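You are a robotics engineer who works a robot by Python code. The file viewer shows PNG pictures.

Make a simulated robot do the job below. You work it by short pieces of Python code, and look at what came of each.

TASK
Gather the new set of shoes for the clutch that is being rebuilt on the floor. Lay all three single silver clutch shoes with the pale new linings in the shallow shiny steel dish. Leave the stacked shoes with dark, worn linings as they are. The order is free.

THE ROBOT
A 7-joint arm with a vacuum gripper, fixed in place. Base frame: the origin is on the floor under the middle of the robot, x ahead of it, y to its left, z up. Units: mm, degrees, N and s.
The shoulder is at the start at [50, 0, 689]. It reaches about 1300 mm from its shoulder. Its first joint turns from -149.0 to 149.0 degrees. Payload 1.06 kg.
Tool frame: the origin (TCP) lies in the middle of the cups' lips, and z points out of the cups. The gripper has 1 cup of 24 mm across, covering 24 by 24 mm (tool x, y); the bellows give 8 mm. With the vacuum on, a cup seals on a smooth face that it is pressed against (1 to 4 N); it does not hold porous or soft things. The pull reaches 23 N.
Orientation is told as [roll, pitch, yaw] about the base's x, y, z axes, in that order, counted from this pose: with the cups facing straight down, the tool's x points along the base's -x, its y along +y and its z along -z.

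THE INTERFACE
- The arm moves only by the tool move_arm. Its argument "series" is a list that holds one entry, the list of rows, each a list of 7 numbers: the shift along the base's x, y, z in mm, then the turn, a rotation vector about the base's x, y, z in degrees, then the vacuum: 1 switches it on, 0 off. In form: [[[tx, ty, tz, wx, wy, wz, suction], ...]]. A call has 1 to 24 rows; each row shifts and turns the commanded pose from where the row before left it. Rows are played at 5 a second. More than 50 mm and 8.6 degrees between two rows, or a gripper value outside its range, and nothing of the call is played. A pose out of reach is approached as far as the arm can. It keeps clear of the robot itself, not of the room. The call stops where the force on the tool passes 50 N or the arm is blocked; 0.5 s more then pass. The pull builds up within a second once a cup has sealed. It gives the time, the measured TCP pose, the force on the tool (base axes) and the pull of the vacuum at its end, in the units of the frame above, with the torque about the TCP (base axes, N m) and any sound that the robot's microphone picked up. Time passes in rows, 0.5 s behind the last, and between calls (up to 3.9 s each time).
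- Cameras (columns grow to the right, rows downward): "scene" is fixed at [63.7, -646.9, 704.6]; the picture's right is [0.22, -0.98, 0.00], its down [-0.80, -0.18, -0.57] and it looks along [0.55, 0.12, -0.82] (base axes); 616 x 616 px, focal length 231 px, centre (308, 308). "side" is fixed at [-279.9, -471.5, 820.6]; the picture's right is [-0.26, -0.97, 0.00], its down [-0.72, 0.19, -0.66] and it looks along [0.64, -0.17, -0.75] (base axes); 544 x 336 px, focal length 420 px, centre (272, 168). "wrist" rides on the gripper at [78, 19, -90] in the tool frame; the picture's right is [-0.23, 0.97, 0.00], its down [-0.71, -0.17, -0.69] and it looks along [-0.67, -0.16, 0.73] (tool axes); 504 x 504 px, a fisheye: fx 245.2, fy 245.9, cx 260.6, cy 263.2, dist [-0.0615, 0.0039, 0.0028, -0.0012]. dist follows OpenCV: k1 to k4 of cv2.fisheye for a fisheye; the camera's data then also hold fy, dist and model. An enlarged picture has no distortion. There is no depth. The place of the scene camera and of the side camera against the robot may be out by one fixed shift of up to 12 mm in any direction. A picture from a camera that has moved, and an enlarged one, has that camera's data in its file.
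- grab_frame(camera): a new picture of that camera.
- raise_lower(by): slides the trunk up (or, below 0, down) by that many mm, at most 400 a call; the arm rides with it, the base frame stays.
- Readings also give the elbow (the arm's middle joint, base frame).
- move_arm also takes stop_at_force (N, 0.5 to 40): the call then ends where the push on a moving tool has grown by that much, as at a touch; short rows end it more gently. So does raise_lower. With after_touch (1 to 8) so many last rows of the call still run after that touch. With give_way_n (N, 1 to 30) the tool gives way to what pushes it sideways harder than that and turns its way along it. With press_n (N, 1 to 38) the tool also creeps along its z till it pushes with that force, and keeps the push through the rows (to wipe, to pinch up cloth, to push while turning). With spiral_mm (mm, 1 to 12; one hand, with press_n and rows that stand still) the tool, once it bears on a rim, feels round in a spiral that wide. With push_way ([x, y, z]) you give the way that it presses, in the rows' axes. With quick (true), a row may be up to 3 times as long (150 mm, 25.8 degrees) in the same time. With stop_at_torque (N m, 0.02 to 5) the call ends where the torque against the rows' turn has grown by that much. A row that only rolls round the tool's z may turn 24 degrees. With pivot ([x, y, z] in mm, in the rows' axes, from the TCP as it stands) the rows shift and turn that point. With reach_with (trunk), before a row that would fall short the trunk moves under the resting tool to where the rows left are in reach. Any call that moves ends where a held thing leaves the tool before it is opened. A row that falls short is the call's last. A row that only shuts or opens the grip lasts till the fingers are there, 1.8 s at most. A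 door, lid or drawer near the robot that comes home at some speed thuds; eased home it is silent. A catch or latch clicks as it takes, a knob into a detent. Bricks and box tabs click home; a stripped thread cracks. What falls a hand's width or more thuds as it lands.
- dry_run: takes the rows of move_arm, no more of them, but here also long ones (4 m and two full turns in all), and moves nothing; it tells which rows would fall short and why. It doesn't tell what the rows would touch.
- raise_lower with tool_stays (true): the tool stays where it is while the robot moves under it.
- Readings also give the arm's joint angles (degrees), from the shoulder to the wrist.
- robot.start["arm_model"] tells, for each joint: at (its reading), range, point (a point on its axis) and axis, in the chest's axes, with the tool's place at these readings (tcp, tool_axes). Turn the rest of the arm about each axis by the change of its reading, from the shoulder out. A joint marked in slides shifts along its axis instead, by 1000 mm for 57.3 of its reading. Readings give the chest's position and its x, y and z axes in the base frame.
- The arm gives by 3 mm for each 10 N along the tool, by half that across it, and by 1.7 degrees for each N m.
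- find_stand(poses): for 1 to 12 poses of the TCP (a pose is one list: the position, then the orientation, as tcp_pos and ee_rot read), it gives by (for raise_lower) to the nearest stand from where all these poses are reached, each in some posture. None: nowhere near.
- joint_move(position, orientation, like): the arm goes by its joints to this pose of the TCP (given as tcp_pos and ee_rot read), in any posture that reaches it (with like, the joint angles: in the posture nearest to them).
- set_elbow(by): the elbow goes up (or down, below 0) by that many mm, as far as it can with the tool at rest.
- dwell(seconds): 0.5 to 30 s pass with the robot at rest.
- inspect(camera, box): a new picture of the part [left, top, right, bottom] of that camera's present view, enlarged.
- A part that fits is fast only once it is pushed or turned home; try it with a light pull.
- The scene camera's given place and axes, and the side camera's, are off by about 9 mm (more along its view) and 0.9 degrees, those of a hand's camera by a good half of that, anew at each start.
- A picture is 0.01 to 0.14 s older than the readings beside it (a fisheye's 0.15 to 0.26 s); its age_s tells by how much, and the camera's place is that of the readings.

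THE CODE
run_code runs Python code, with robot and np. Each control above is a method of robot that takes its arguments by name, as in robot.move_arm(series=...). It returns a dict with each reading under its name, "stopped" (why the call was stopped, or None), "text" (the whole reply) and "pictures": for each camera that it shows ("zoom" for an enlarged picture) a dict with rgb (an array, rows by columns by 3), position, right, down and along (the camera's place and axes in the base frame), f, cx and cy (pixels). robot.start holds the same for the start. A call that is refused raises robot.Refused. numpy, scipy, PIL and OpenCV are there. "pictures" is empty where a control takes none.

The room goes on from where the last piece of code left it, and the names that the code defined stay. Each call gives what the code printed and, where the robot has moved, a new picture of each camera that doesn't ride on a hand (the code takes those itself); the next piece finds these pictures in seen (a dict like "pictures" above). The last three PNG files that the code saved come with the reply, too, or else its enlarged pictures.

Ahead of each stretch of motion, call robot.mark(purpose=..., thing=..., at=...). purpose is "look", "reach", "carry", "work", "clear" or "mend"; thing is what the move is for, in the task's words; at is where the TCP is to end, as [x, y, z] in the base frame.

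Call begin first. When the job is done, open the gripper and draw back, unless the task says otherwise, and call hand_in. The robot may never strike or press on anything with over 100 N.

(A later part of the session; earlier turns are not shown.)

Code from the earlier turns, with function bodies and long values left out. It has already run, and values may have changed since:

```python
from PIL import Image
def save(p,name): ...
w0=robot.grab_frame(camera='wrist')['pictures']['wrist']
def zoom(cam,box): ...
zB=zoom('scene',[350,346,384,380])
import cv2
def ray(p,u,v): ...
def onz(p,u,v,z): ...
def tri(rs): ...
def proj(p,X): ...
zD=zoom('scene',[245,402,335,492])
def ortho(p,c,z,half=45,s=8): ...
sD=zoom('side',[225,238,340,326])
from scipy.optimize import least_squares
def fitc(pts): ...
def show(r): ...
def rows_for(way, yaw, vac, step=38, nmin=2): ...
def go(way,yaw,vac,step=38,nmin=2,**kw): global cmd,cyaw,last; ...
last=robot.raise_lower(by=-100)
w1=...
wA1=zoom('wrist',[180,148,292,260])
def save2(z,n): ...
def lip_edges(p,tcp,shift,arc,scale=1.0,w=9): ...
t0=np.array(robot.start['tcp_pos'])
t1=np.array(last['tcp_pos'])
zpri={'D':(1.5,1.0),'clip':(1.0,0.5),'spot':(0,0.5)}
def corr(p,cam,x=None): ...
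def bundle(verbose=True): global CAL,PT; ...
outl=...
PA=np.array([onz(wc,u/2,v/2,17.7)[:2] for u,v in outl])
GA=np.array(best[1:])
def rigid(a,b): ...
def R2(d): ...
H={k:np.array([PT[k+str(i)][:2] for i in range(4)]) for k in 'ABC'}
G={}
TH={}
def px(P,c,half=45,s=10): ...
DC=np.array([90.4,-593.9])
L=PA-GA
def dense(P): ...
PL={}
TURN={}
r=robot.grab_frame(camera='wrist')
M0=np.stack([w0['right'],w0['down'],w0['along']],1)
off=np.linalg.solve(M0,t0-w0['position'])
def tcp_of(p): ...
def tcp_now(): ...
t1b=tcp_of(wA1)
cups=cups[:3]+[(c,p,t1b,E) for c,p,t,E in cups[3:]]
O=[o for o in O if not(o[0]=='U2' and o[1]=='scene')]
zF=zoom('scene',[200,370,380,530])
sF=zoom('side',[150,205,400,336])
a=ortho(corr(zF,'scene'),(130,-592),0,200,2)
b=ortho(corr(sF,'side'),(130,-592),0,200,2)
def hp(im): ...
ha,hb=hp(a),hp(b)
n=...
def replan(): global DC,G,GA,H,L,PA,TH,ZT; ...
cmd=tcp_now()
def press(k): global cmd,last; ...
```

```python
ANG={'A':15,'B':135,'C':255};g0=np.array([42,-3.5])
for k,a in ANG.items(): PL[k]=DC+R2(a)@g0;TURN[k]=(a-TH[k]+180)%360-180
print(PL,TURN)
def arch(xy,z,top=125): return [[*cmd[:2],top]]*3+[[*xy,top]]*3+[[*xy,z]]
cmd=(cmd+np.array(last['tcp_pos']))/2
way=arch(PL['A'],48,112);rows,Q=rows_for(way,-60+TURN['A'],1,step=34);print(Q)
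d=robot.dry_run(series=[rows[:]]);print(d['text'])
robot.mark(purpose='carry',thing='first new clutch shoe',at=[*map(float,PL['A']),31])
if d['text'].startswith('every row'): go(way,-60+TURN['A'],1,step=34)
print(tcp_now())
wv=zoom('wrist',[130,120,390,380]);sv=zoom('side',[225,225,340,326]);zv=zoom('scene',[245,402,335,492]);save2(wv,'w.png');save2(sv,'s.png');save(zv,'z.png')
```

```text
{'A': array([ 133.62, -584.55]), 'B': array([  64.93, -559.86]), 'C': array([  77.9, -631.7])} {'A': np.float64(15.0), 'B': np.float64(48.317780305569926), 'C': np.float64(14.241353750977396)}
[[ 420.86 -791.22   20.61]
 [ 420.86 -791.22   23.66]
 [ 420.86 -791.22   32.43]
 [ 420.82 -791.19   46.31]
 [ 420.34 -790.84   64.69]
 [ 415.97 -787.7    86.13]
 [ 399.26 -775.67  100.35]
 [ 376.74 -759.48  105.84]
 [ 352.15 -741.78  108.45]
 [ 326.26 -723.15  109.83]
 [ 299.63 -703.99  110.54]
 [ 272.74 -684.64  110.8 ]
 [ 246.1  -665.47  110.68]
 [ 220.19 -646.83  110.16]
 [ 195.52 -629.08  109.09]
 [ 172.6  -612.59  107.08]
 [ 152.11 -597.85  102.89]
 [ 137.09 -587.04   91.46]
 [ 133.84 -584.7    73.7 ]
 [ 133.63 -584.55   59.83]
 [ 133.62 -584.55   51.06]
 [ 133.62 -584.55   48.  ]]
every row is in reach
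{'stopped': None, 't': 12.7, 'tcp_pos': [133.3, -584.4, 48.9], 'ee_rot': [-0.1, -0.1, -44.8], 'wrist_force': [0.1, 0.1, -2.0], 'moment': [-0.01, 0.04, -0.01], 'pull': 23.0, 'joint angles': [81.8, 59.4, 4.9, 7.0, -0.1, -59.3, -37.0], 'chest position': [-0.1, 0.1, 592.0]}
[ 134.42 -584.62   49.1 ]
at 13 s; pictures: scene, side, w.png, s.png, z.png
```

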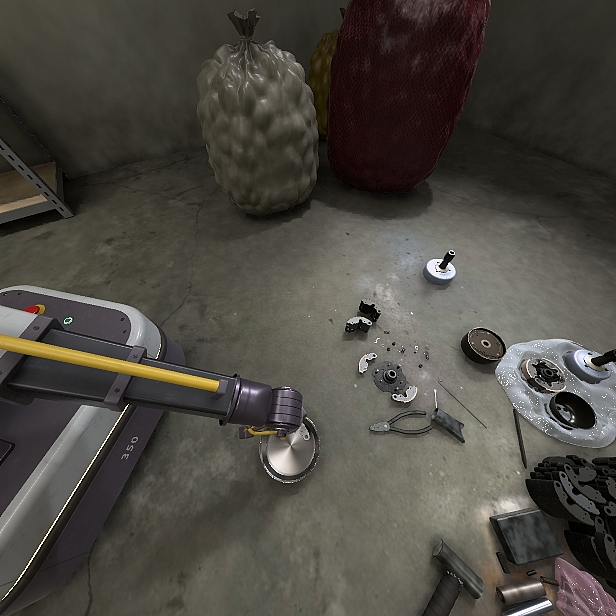

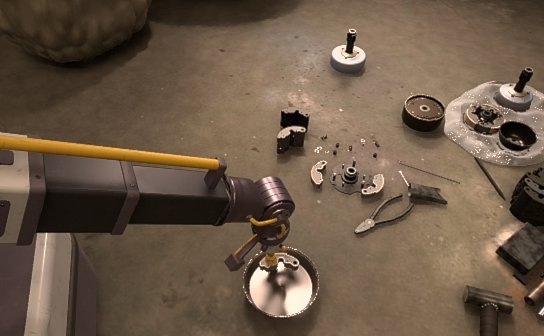

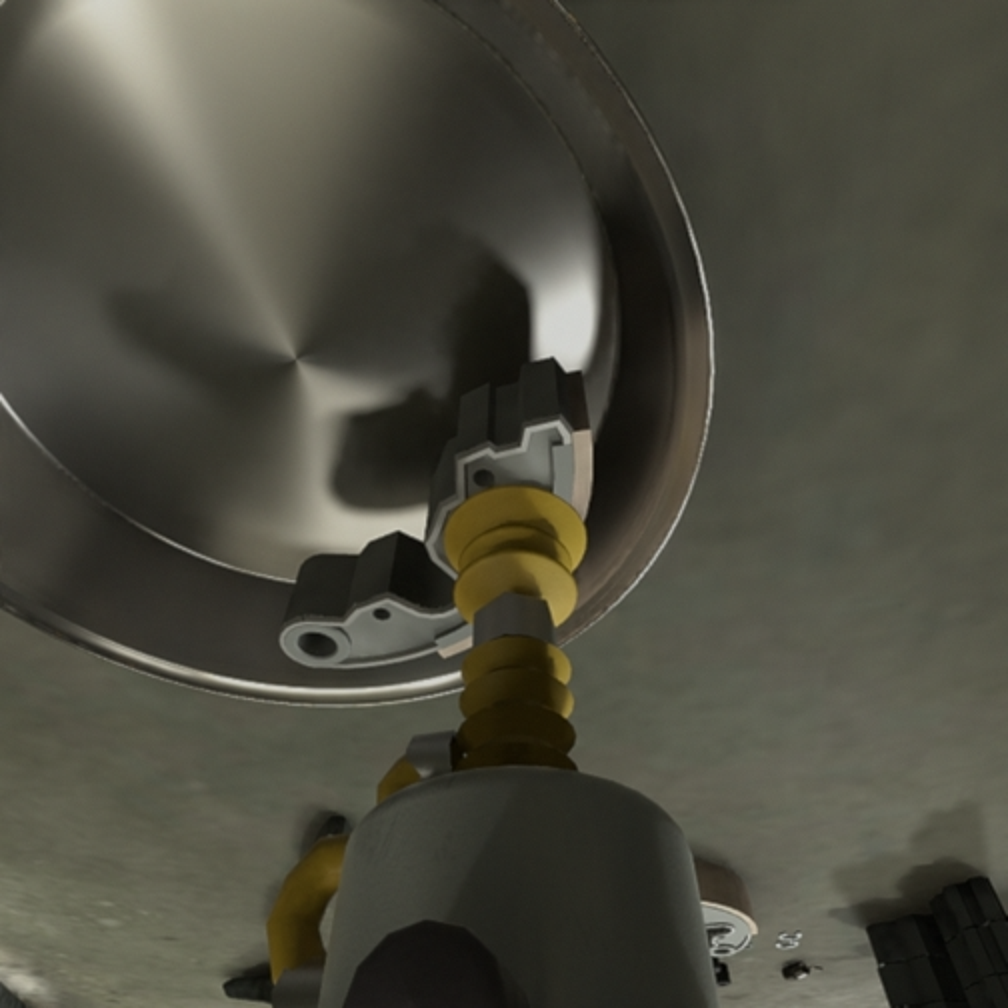

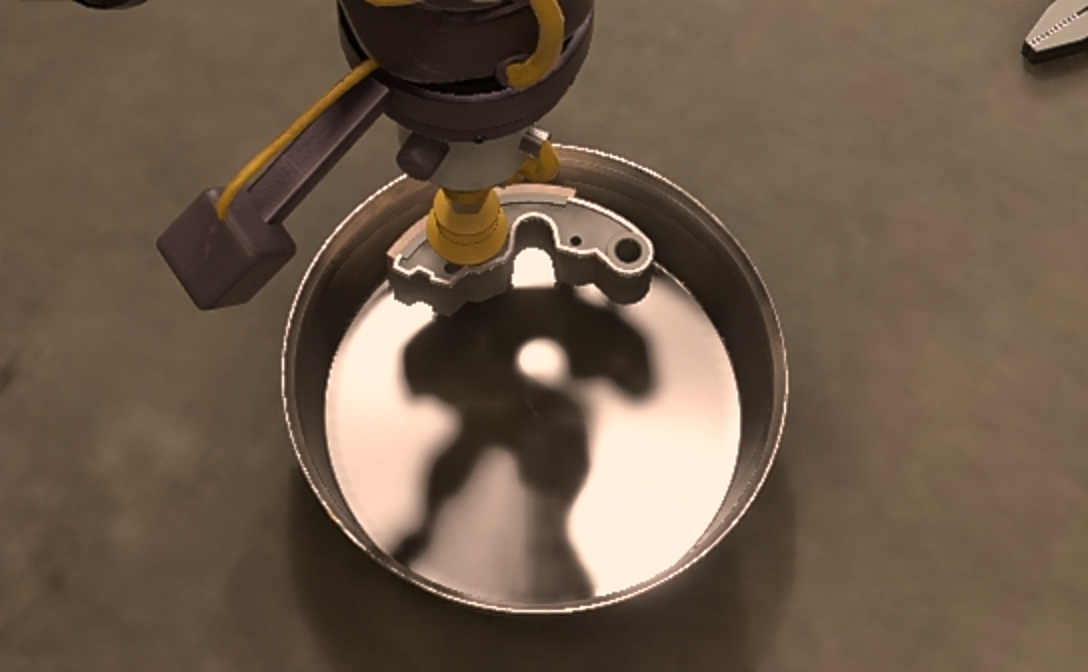

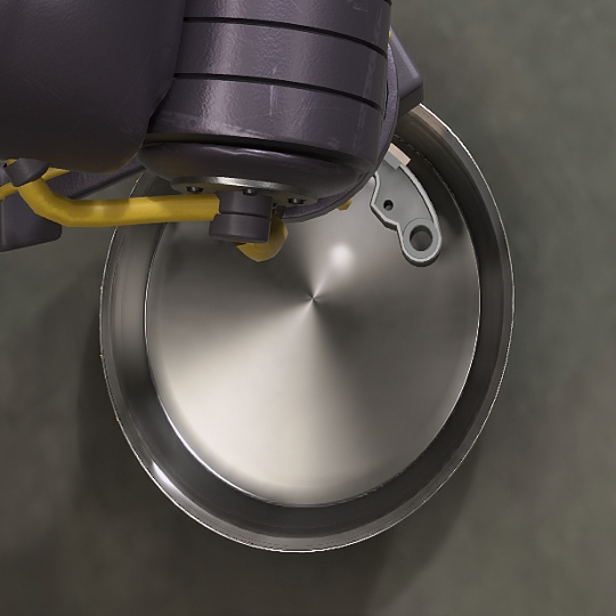

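```python
piv,e=tri([ray(corr(zv,'scene'),421,239),ray(corr(sv,'side'),314,125),ray(corr(wv,'wrist'),158,322)])
want=PL['A']+R2(15)@(H['A'][0]-GA);print(piv,e,want)
print('dish',tri([ray(corr(zD,'scene'),313,298),ray(corr(sD,'side'),266,185.5),ray(corr(wv,'wrist'),148,180)]))
def setdown():
    global cmd,last
    rows=[[0,0,0,0,0,0,1]]*0+[[0,0,float(-(cmd[2]-36)/3),0,0,0,1]]*3+[[0,0,-2,0,0,0,1]]*6
    last=robot.move_arm(series=[rows],stop_at_force=2.5);show(last);cmd=(tcp_now()+np.array(last['tcp_pos']))/2;print(cmd)
if np.linalg.norm(piv[:2]-want)<3.5: setdown()
save2(zoom('wrist',[130,120,390,380]),'w.png');save2(zoom('side',[225,225,340,326]),'s.png')
zB2=zoom('scene',[350,346,384,380]);Image.fromarray(np.hstack([zB['rgb'],zB2['rgb']])).save('z.png')
```

```text
[ 116.01 -628.13   49.43] [np.float64(0.9642376124193542), np.float64(0.8063585504338128), np.float64(1.684942922290034)] [ 115.65 -628.06]
dish (array([  90.77, -591.94,   14.58]), [np.float64(1.2622769216920846), np.float64(0.1677571684198608), np.float64(1.1736474833238284)])
{'stopped': "stopped in row 6: the force on the tool changed by as much as was asked; the commanded pose now lies on the row's line, as far along as the tool got", 't': 14.4, 'tcp_pos': [133.3, -585.1, 35.0], 'ee_rot': [-0.1, -0.1, -44.8], 'wrist_force': [-1.2, 0.0, 0.4], 'moment': [-0.02, 0.03, -0.01], 'pull': 23.0, 'joint angles': [81.9, 58.4, 5.1, 7.2, -0.1, -58.3, -37.1], 'chest position': [-0.1, 0.1, 592.0]}
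[ 133.2  -584.99   35.46]
at 14 s; pictures: scene, side, w.png, s.png, z.png
```

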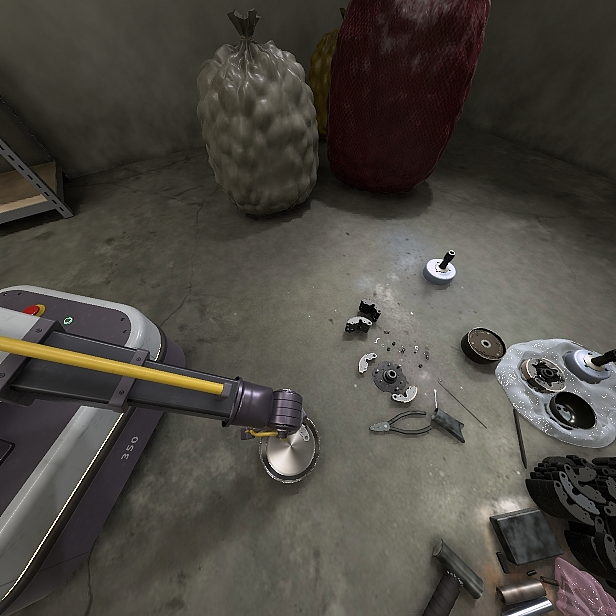

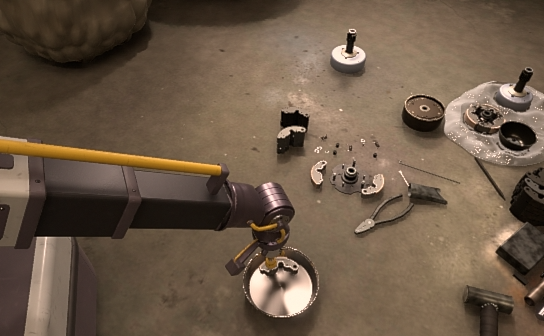

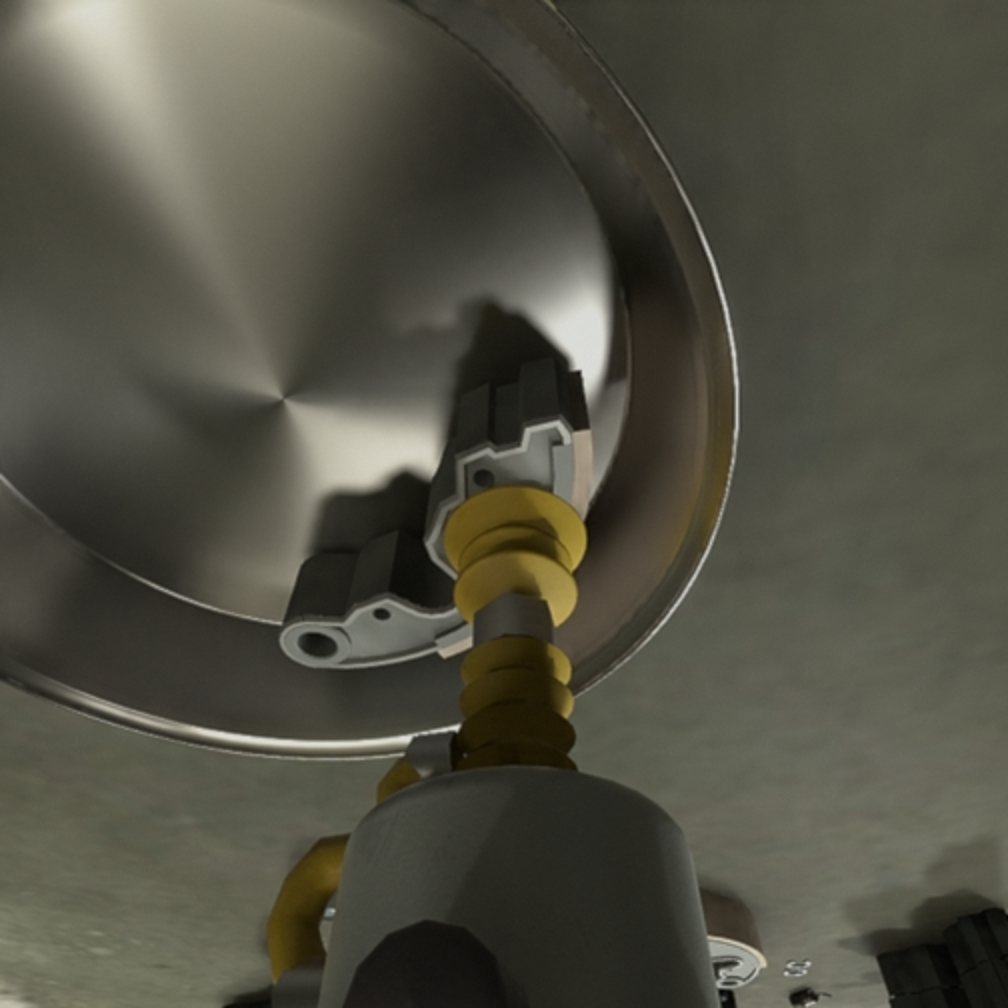

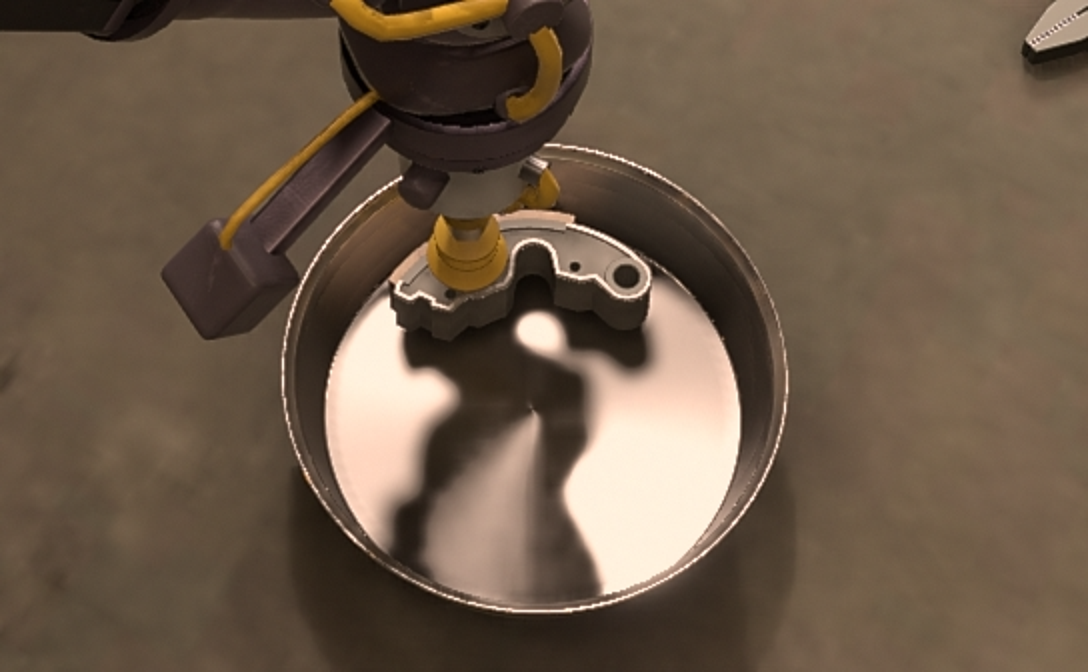

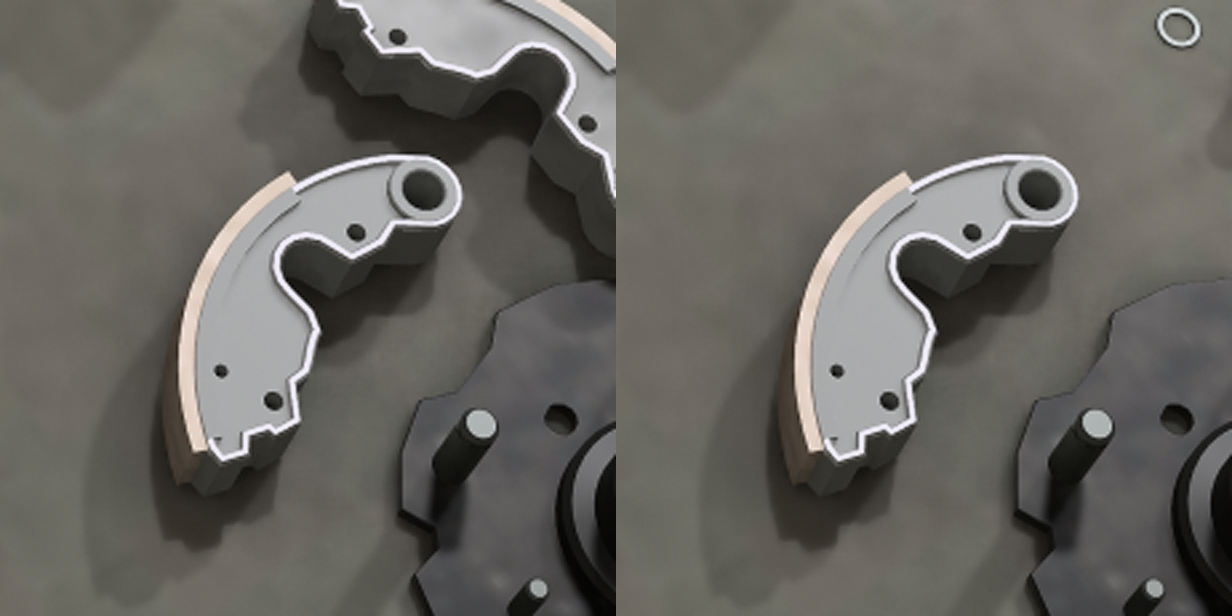

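```python
def release(thing):
    global last
    robot.mark(purpose='clear',thing=thing,at=[*map(float,cmd)])
    last=robot.move_arm(series=[[[0,0,0,0,0,0,0]]*2]);show(last)
release('first new clutch shoe')
if last['pull']<2:
    robot.mark(purpose='reach',thing='second new clutch shoe',at=[*map(float,G['B']),20])
    go(arch(G['B'],30,88),-45,0,step=38)
    tn=tcp_now();print(tn)
    zv=zoom('scene',[350,342,386,378]);sv=zoom('side',[290,152,348,188]);zd=zoom('scene',[245,402,335,492])
    save(zv,'z.png');save2(sv,'s.png');save(zd,'d.png')
```

```text
{'stopped': None, 't': 15.3, 'tcp_pos': [133.3, -585.1, 34.8], 'ee_rot': [-0.1, -0.1, -44.8], 'wrist_force': [0.5, -0.6, 0.4], 'moment': [0.04, -0.05, 0.02], 'pull': 0.1, 'joint angles': [81.9, 58.4, 5.1, 7.2, -0.1, -58.3, -37.1], 'chest position': [-0.1, 0.1, 592.0]}
{'stopped': None, 't': 18.6, 'tcp_pos': [345.6, -754.8, 28.0], 'ee_rot': [-0.1, -0.1, -44.8], 'wrist_force': [0.4, -0.2, -0.7], 'moment': [0.0, 0.02, 0.0], 'pull': 0.1, 'joint angles': [68.6, 65.4, 10.8, 12.7, -0.1, -65.4, -23.7], 'chest position': [-0.1, 0.0, 592.0]}
[ 345.73 -753.92   28.76]
at 19 s; pictures: scene, side, z.png, s.png, d.png
```

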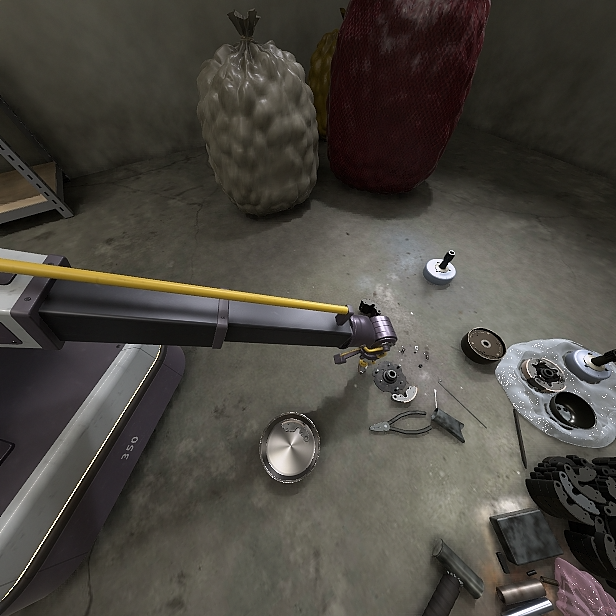

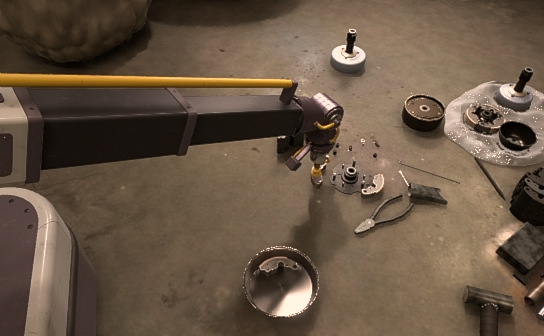

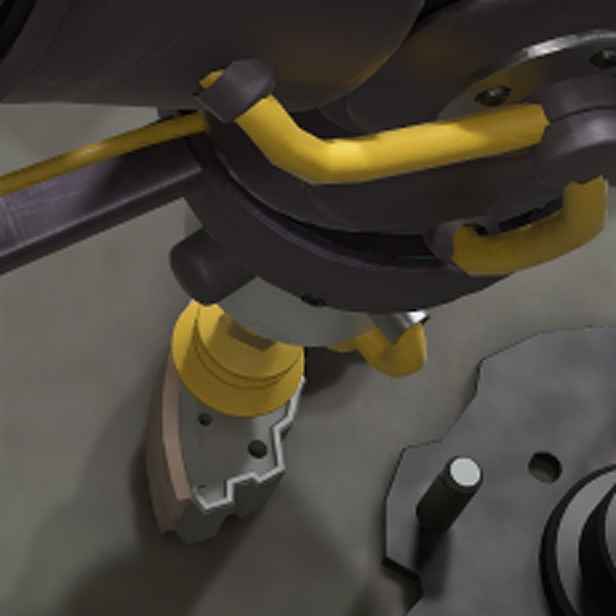

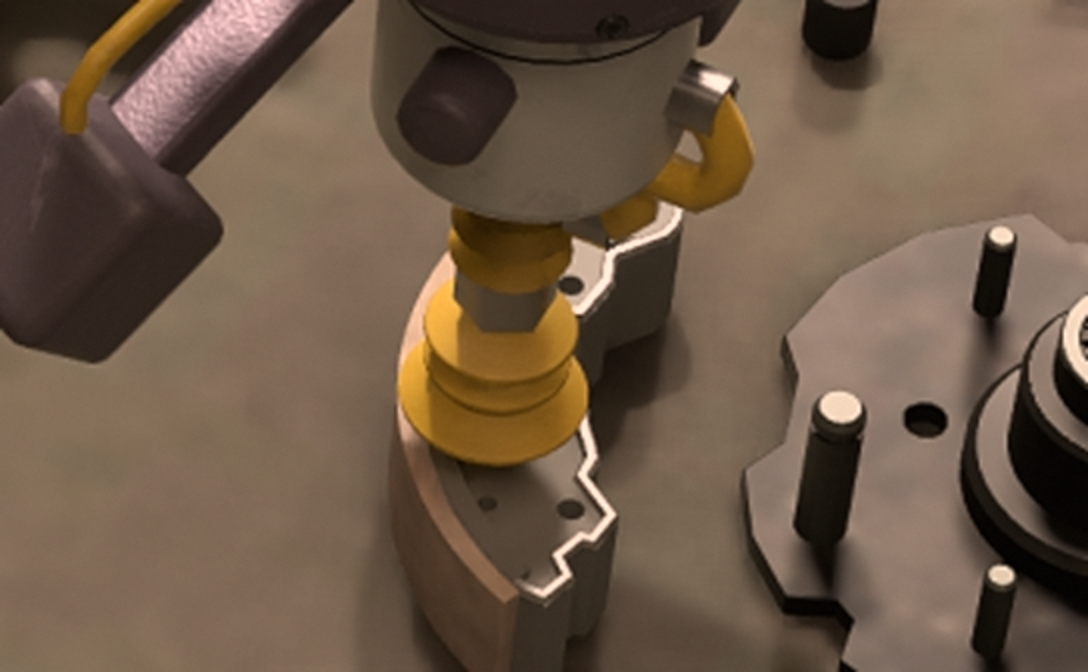

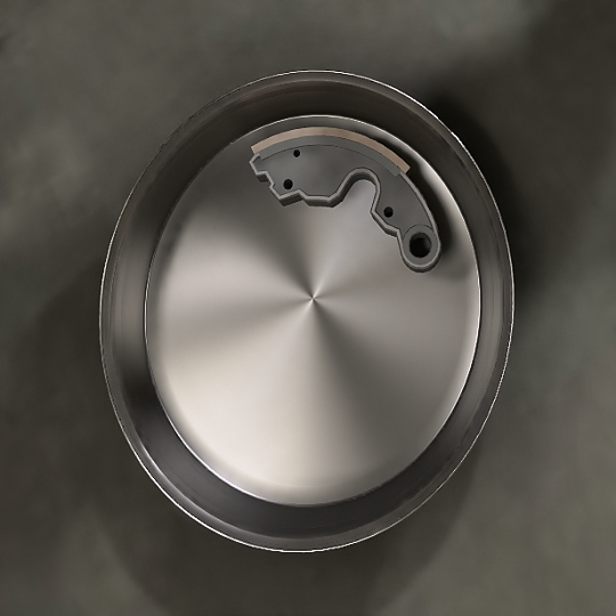

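```python
def cup_seen(zv,sv,guess):
    a,b=corr(zv,'scene'),corr(sv,'side');Ea=lip_edges(a,guess,(0,0),(25,205),1.03,w=12);Eb=lip_edges(b,guess,(0,0),(-10,190),1.03,w=7)
    def r(q): return [np.linalg.norm(onz(p,*uv,q[2])[:2]-q[:2])-12.43 for p,E in ((a,Ea),(b,Eb)) for uv in E]+[(q[2]-guess[2])*0.5]
    s=least_squares(r,guess,loss='soft_l1',f_scale=0.2);return s.x,np.median(np.abs(s.fun))
guess=(tn+np.array(last['tcp_pos']))/2;c,e=cup_seen(zv,sv,guess);print(c,e,G['B'])
HA=np.array([onz(corr(zd,'scene'),u,v,33)[:2] for u,v in [(420.5,244.5),(388.5,212),(288.5,184),(296.5,153.5)]]);print(HA,PL['A']+(H['A']-GA)@R2(15).T)
def press(k):
    global cmd,last
    d=G[k]-cmd[:2];dz=cmd[2]-(ZT-5.5)
    if np.linalg.norm(d)<0.6: d=0*d
    rows=[[float(d[0]),float(d[1]),-2.5,0,0,0,0]]+[[0,0,float(-(dz-2.5)/6),0,0,0,1]]*6
    last=robot.move_arm(series=[rows],stop_at_force=3);show(last);cmd=(tcp_now()+np.array(last['tcp_pos']))/2;print(cmd)
if np.linalg.norm(c-guess)<2.5:
    cmd=c;press('B')
save2(zoom('wrist',[160,160,360,360]),'w.png')
```

```text
[ 347.53 -753.26   28.43] 0.03525976666008823 [ 345.77 -754.06]
[[ 116.45 -628.05]
 [ 124.23 -614.02]
 [ 125.15 -574.98]
 [ 135.81 -575.2 ]] [[ 115.65 -628.06]
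 [ 123.58 -614.09]
 [ 124.21 -574.83]
 [ 135.01 -575.17]]
{'stopped': "stopped in row 5: the force on the tool changed by as much as was asked; the commanded pose now lies on the row's line, as far along as the tool got", 't': 20.1, 'tcp_pos': [344.9, -755.0, 22.6], 'ee_rot': [-0.1, -0.1, -44.8], 'wrist_force': [0.3, 0.1, 0.2], 'moment': [0.03, -0.01, -0.02], 'pull': 23.3, 'joint angles': [68.7, 65.1, 10.9, 12.8, -0.1, -65.1, -23.8], 'chest position': [-0.1, 0.1, 592.0]}
[ 344.69 -754.76   23.02]
at 20 s; pictures: scene, side, w.png
```

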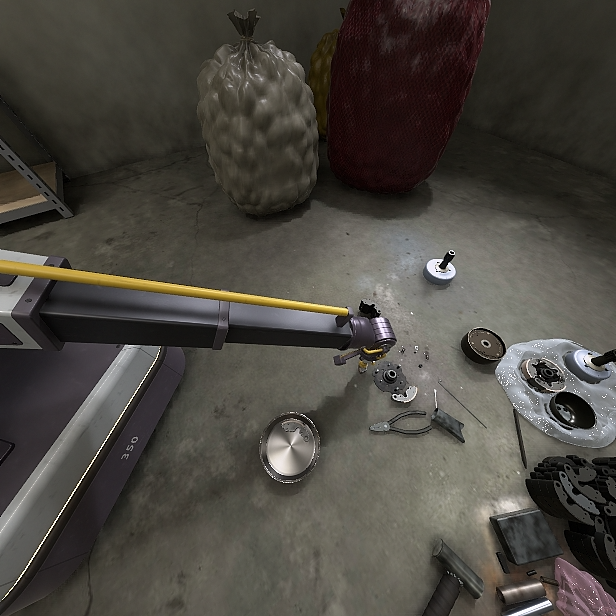

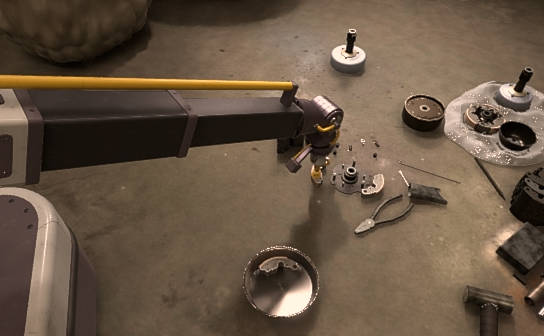

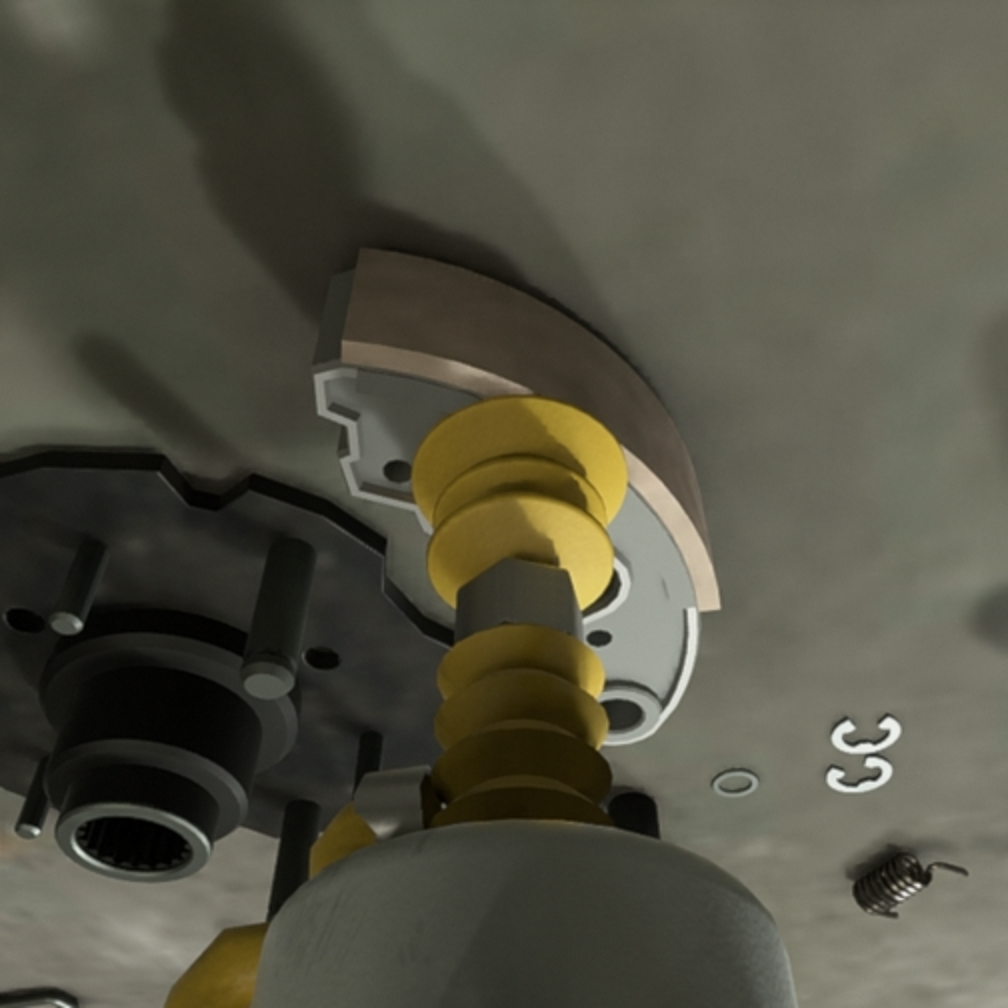

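```python
way=arch(PL['B'],58,112);rows,Q=rows_for(way,-45+TURN['B'],1,step=34);print(len(rows),Q[-6:])
d=robot.dry_run(series=[rows+[[0,0,-30,0,0,0,1]]]);print(d['text'])
robot.mark(purpose='carry',thing='second new clutch shoe',at=[*map(float,PL['B']),35])
if d['text'].startswith('every row'): go(way,-45+TURN['B'],1,step=34)
print(tcp_now())
wv=zoom('wrist',[130,120,390,380]);sv=zoom('side',[225,225,340,326]);zv=zoom('scene',[245,402,335,492])
def overlay(p,cam,k,z,name):
    im=cv2.resize(p['rgb'],None,fx=2,fy=2,interpolation=cv2.INTER_CUBIC);P=PL[k]+L@R2(ANG[k]).T
    cv2.polylines(im,[(2*proj(corr(p,cam),np.c_[P,np.full(len(P),z)])).astype(np.int32)],True,(0,255,0),1);Image.fromarray(im).save(name)
zz=last['tcp_pos'][2]-1.5
overlay(wv,'wrist','B',zz,'w.png');overlay(sv,'side','B',zz,'s.png');save(zv,'z.png')
```

```text
20 [[  91.77 -578.56  106.3 ]
 [  73.58 -565.89  100.24]
 [  65.52 -560.27   84.82]
 [  64.94 -559.87   70.37]
 [  64.93 -559.86   61.2 ]
 [  64.93 -559.86   58.  ]]
every row is in reach
{'stopped': None, 't': 24.3, 'tcp_pos': [65.4, -560.0, 58.0], 'ee_rot': [-0.2, -0.1, 3.4], 'wrist_force': [-0.6, 0.4, -0.8], 'moment': [0.01, -0.01, -0.02], 'pull': 23.2, 'joint angles': [88.6, 58.7, 4.2, 5.9, 0.2, -58.6, -92.0], 'chest position': [-0.1, 0.1, 592.0]}
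[  63.44 -560.15   57.39]
at 24 s; pictures: scene, side, w.png, s.png, z.png
```

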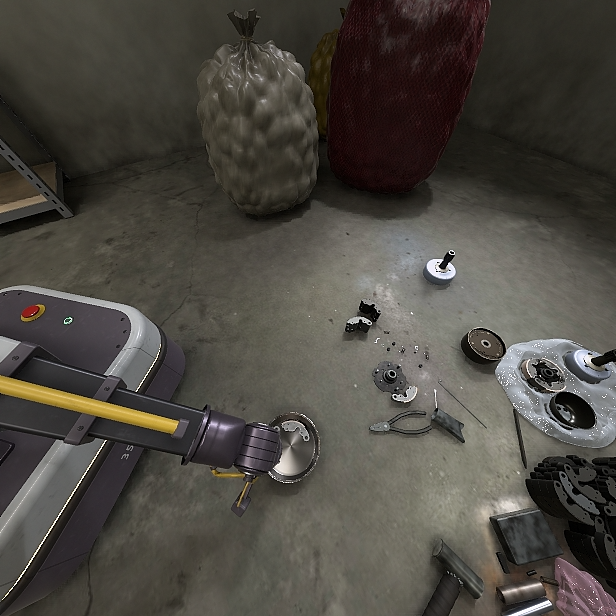

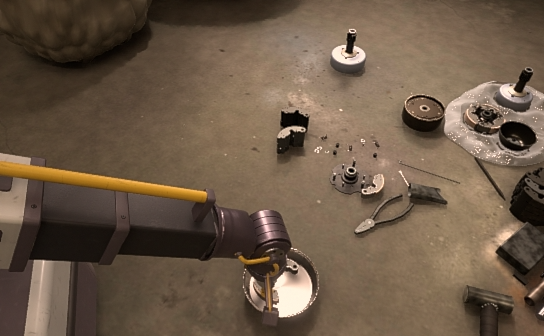

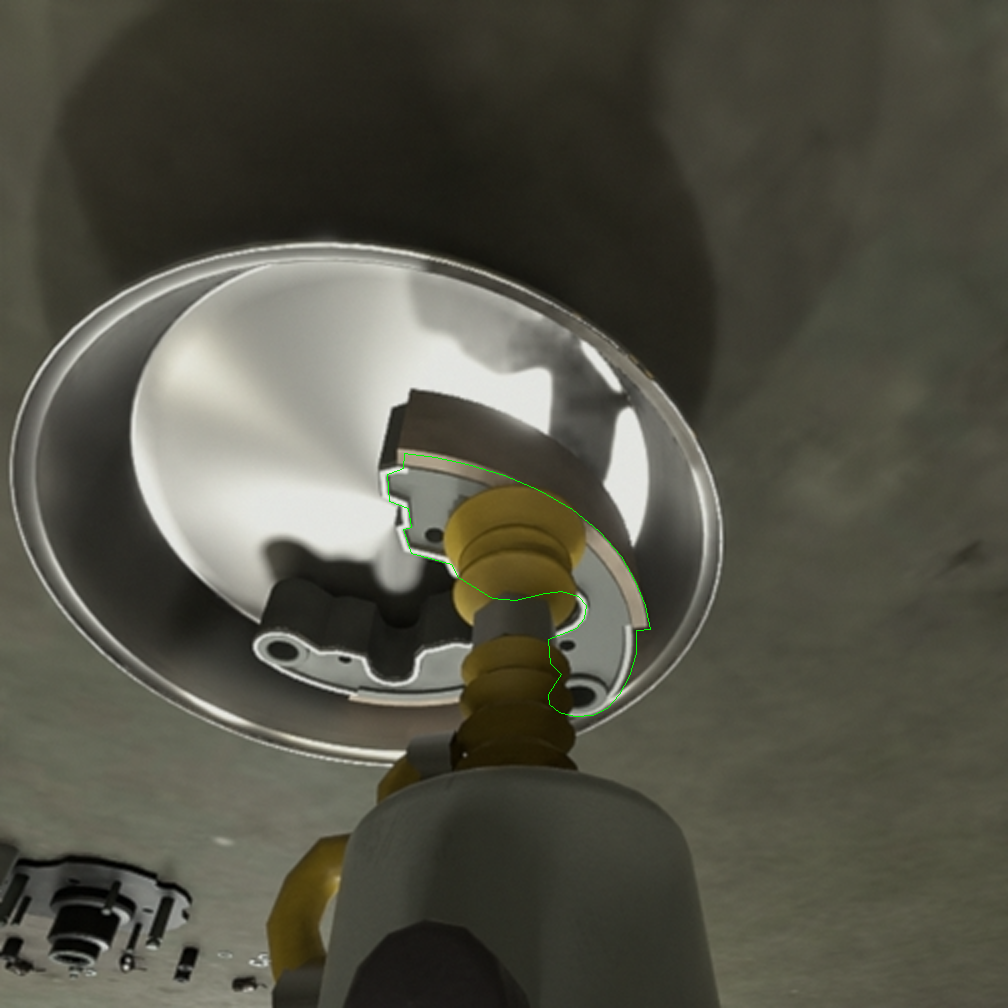

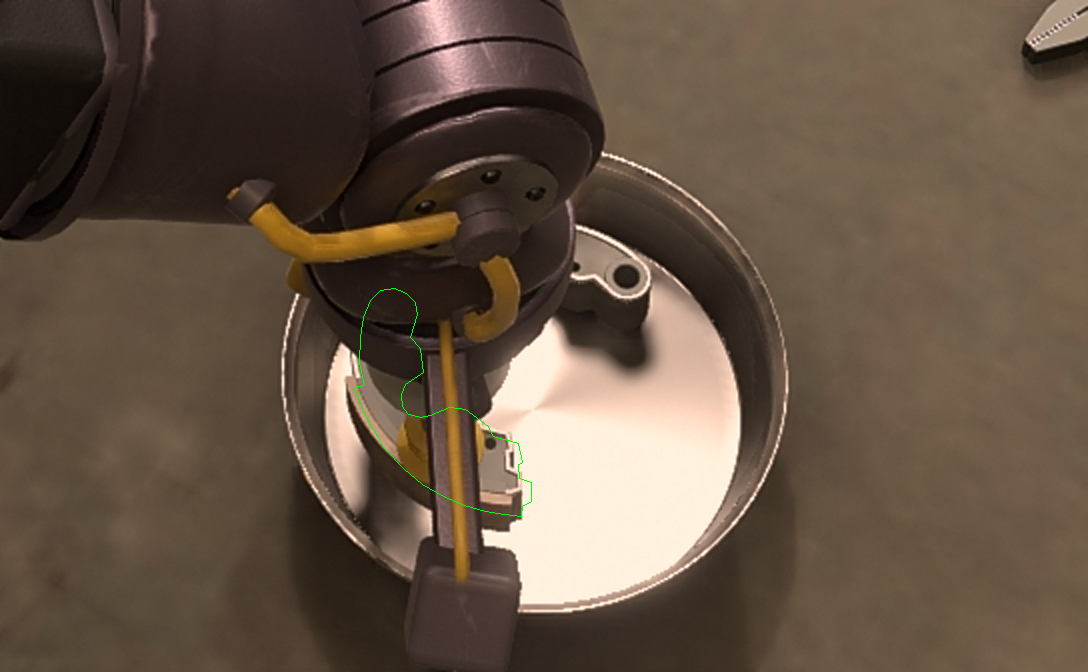

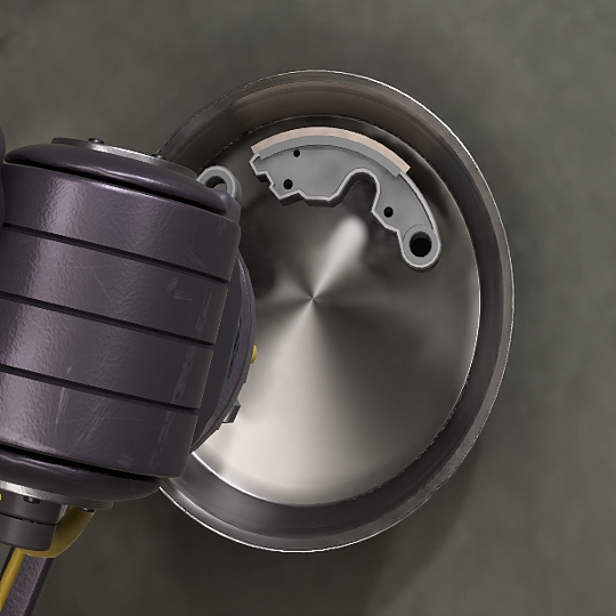

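```python
want=PL['B']+R2(ANG['B'])@(H['A'][0]-GA);a=onz(corr(zv,'scene'),218,188,zz)[:2]-want
want2=PL['B']+R2(ANG['B'])@(H['A'][2]-GA);b=onz(corr(sv,'side'),245,221.5,zz-1.5)[:2]-want2;print(a,b)
def setdown(d=(0,0)):
    global cmd,last
    dz=-(cmd[2]-39)/4
    rows=[[float(d[0])/2,float(d[1])/2,float(dz),0,0,0,1]]*2+[[0,0,float(dz),0,0,0,1]]*2+[[0,0,-2,0,0,0,1]]*6
    last=robot.move_arm(series=[rows],stop_at_force=2.5);show(last);cmd=(tcp_now()+np.array(last['tcp_pos']))/2;print(cmd)
dd=-(a+b)/2
if np.linalg.norm(dd)<4.5: setdown(dd*0.85)
save2(zoom('wrist',[130,120,390,380]),'w.png');save2(zoom('side',[225,225,340,326]),'s.png');save(zoom('scene',[245,402,335,492]),'z.png')
```

```text
[4.69 0.86] [4.35 1.8 ]
at 24 s; pictures: w.png, s.png, z.png
```

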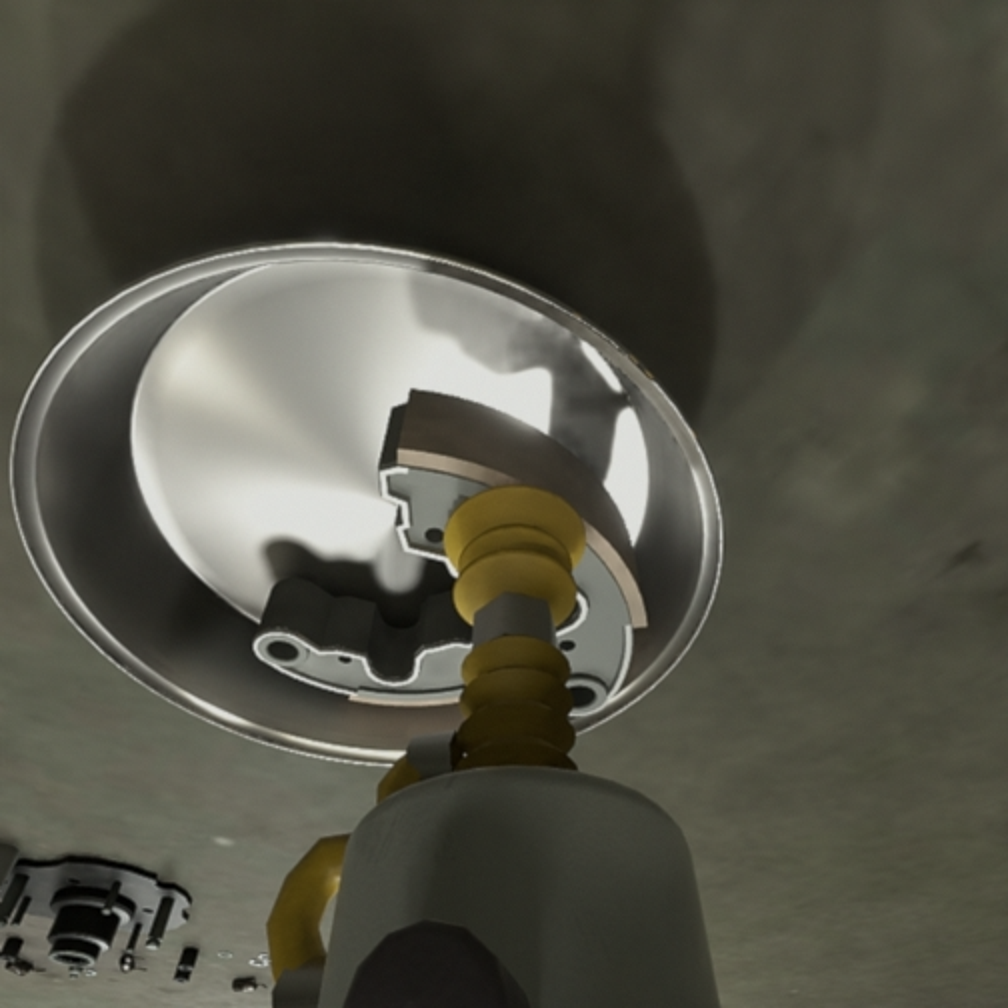

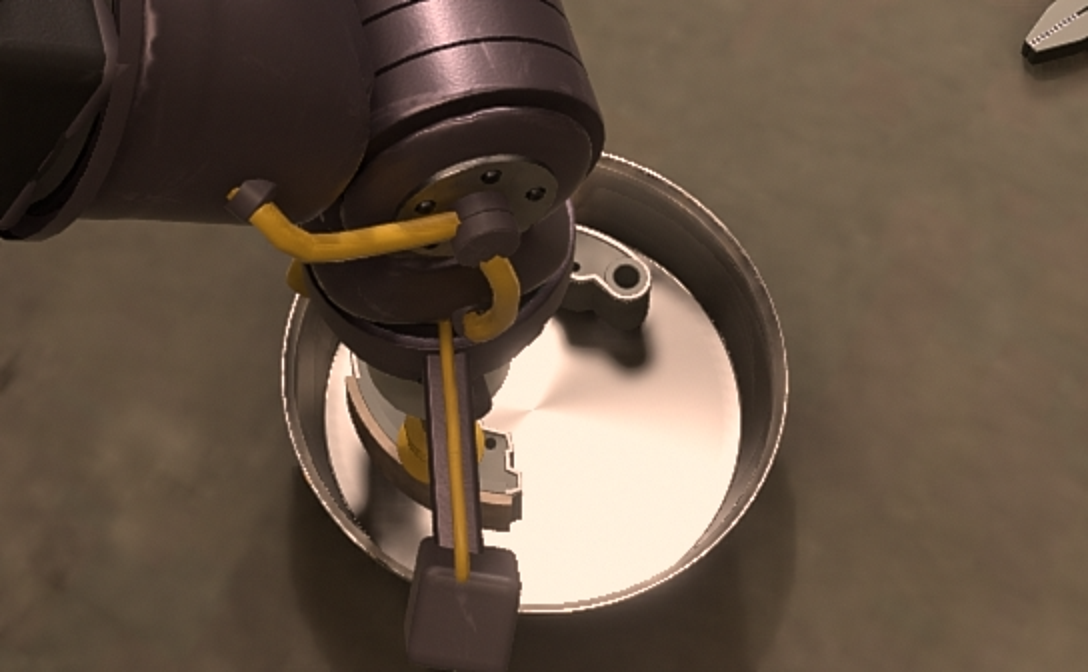

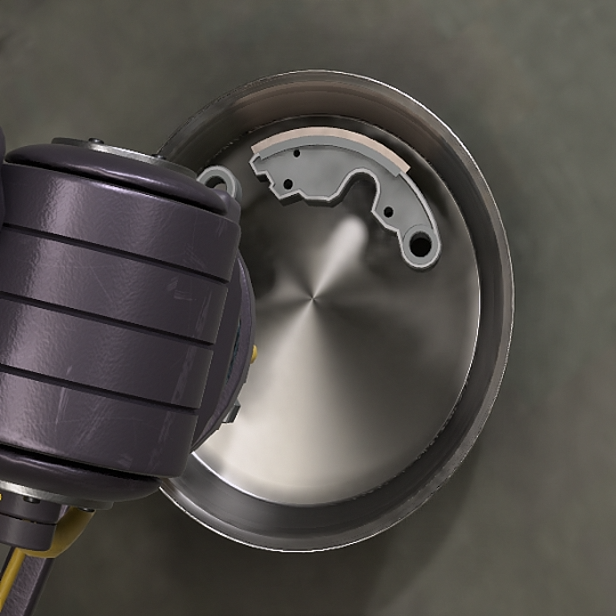

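```python
setdown((-4.0,-1.2))
save2(zoom('wrist',[130,120,390,380]),'w.png');sv=zoom('side',[225,225,340,326]);overlay(sv,'side','B',33,'s.png');overlay(zoom('scene',[245,402,335,492]),'scene','B',33,'z.png')
```

```text
{'stopped': "stopped in row 8: the force on the tool changed by as much as was asked; the commanded pose now lies on the row's line, as far along as the tool got", 't': 26.4, 'tcp_pos': [60.7, -561.2, 35.8], 'ee_rot': [-0.2, -0.1, 3.4], 'wrist_force': [0.5, 0.4, -1.4], 'moment': [0.02, 0.03, -0.02], 'pull': 22.8, 'joint angles': [89.0, 57.1, 4.6, 6.3, 0.2, -57.0, -92.4], 'chest position': [-0.1, 0.1, 592.0]}
[  60.29 -561.18   35.61]
at 26 s; pictures: scene, side, w.png, s.png, z.png
```

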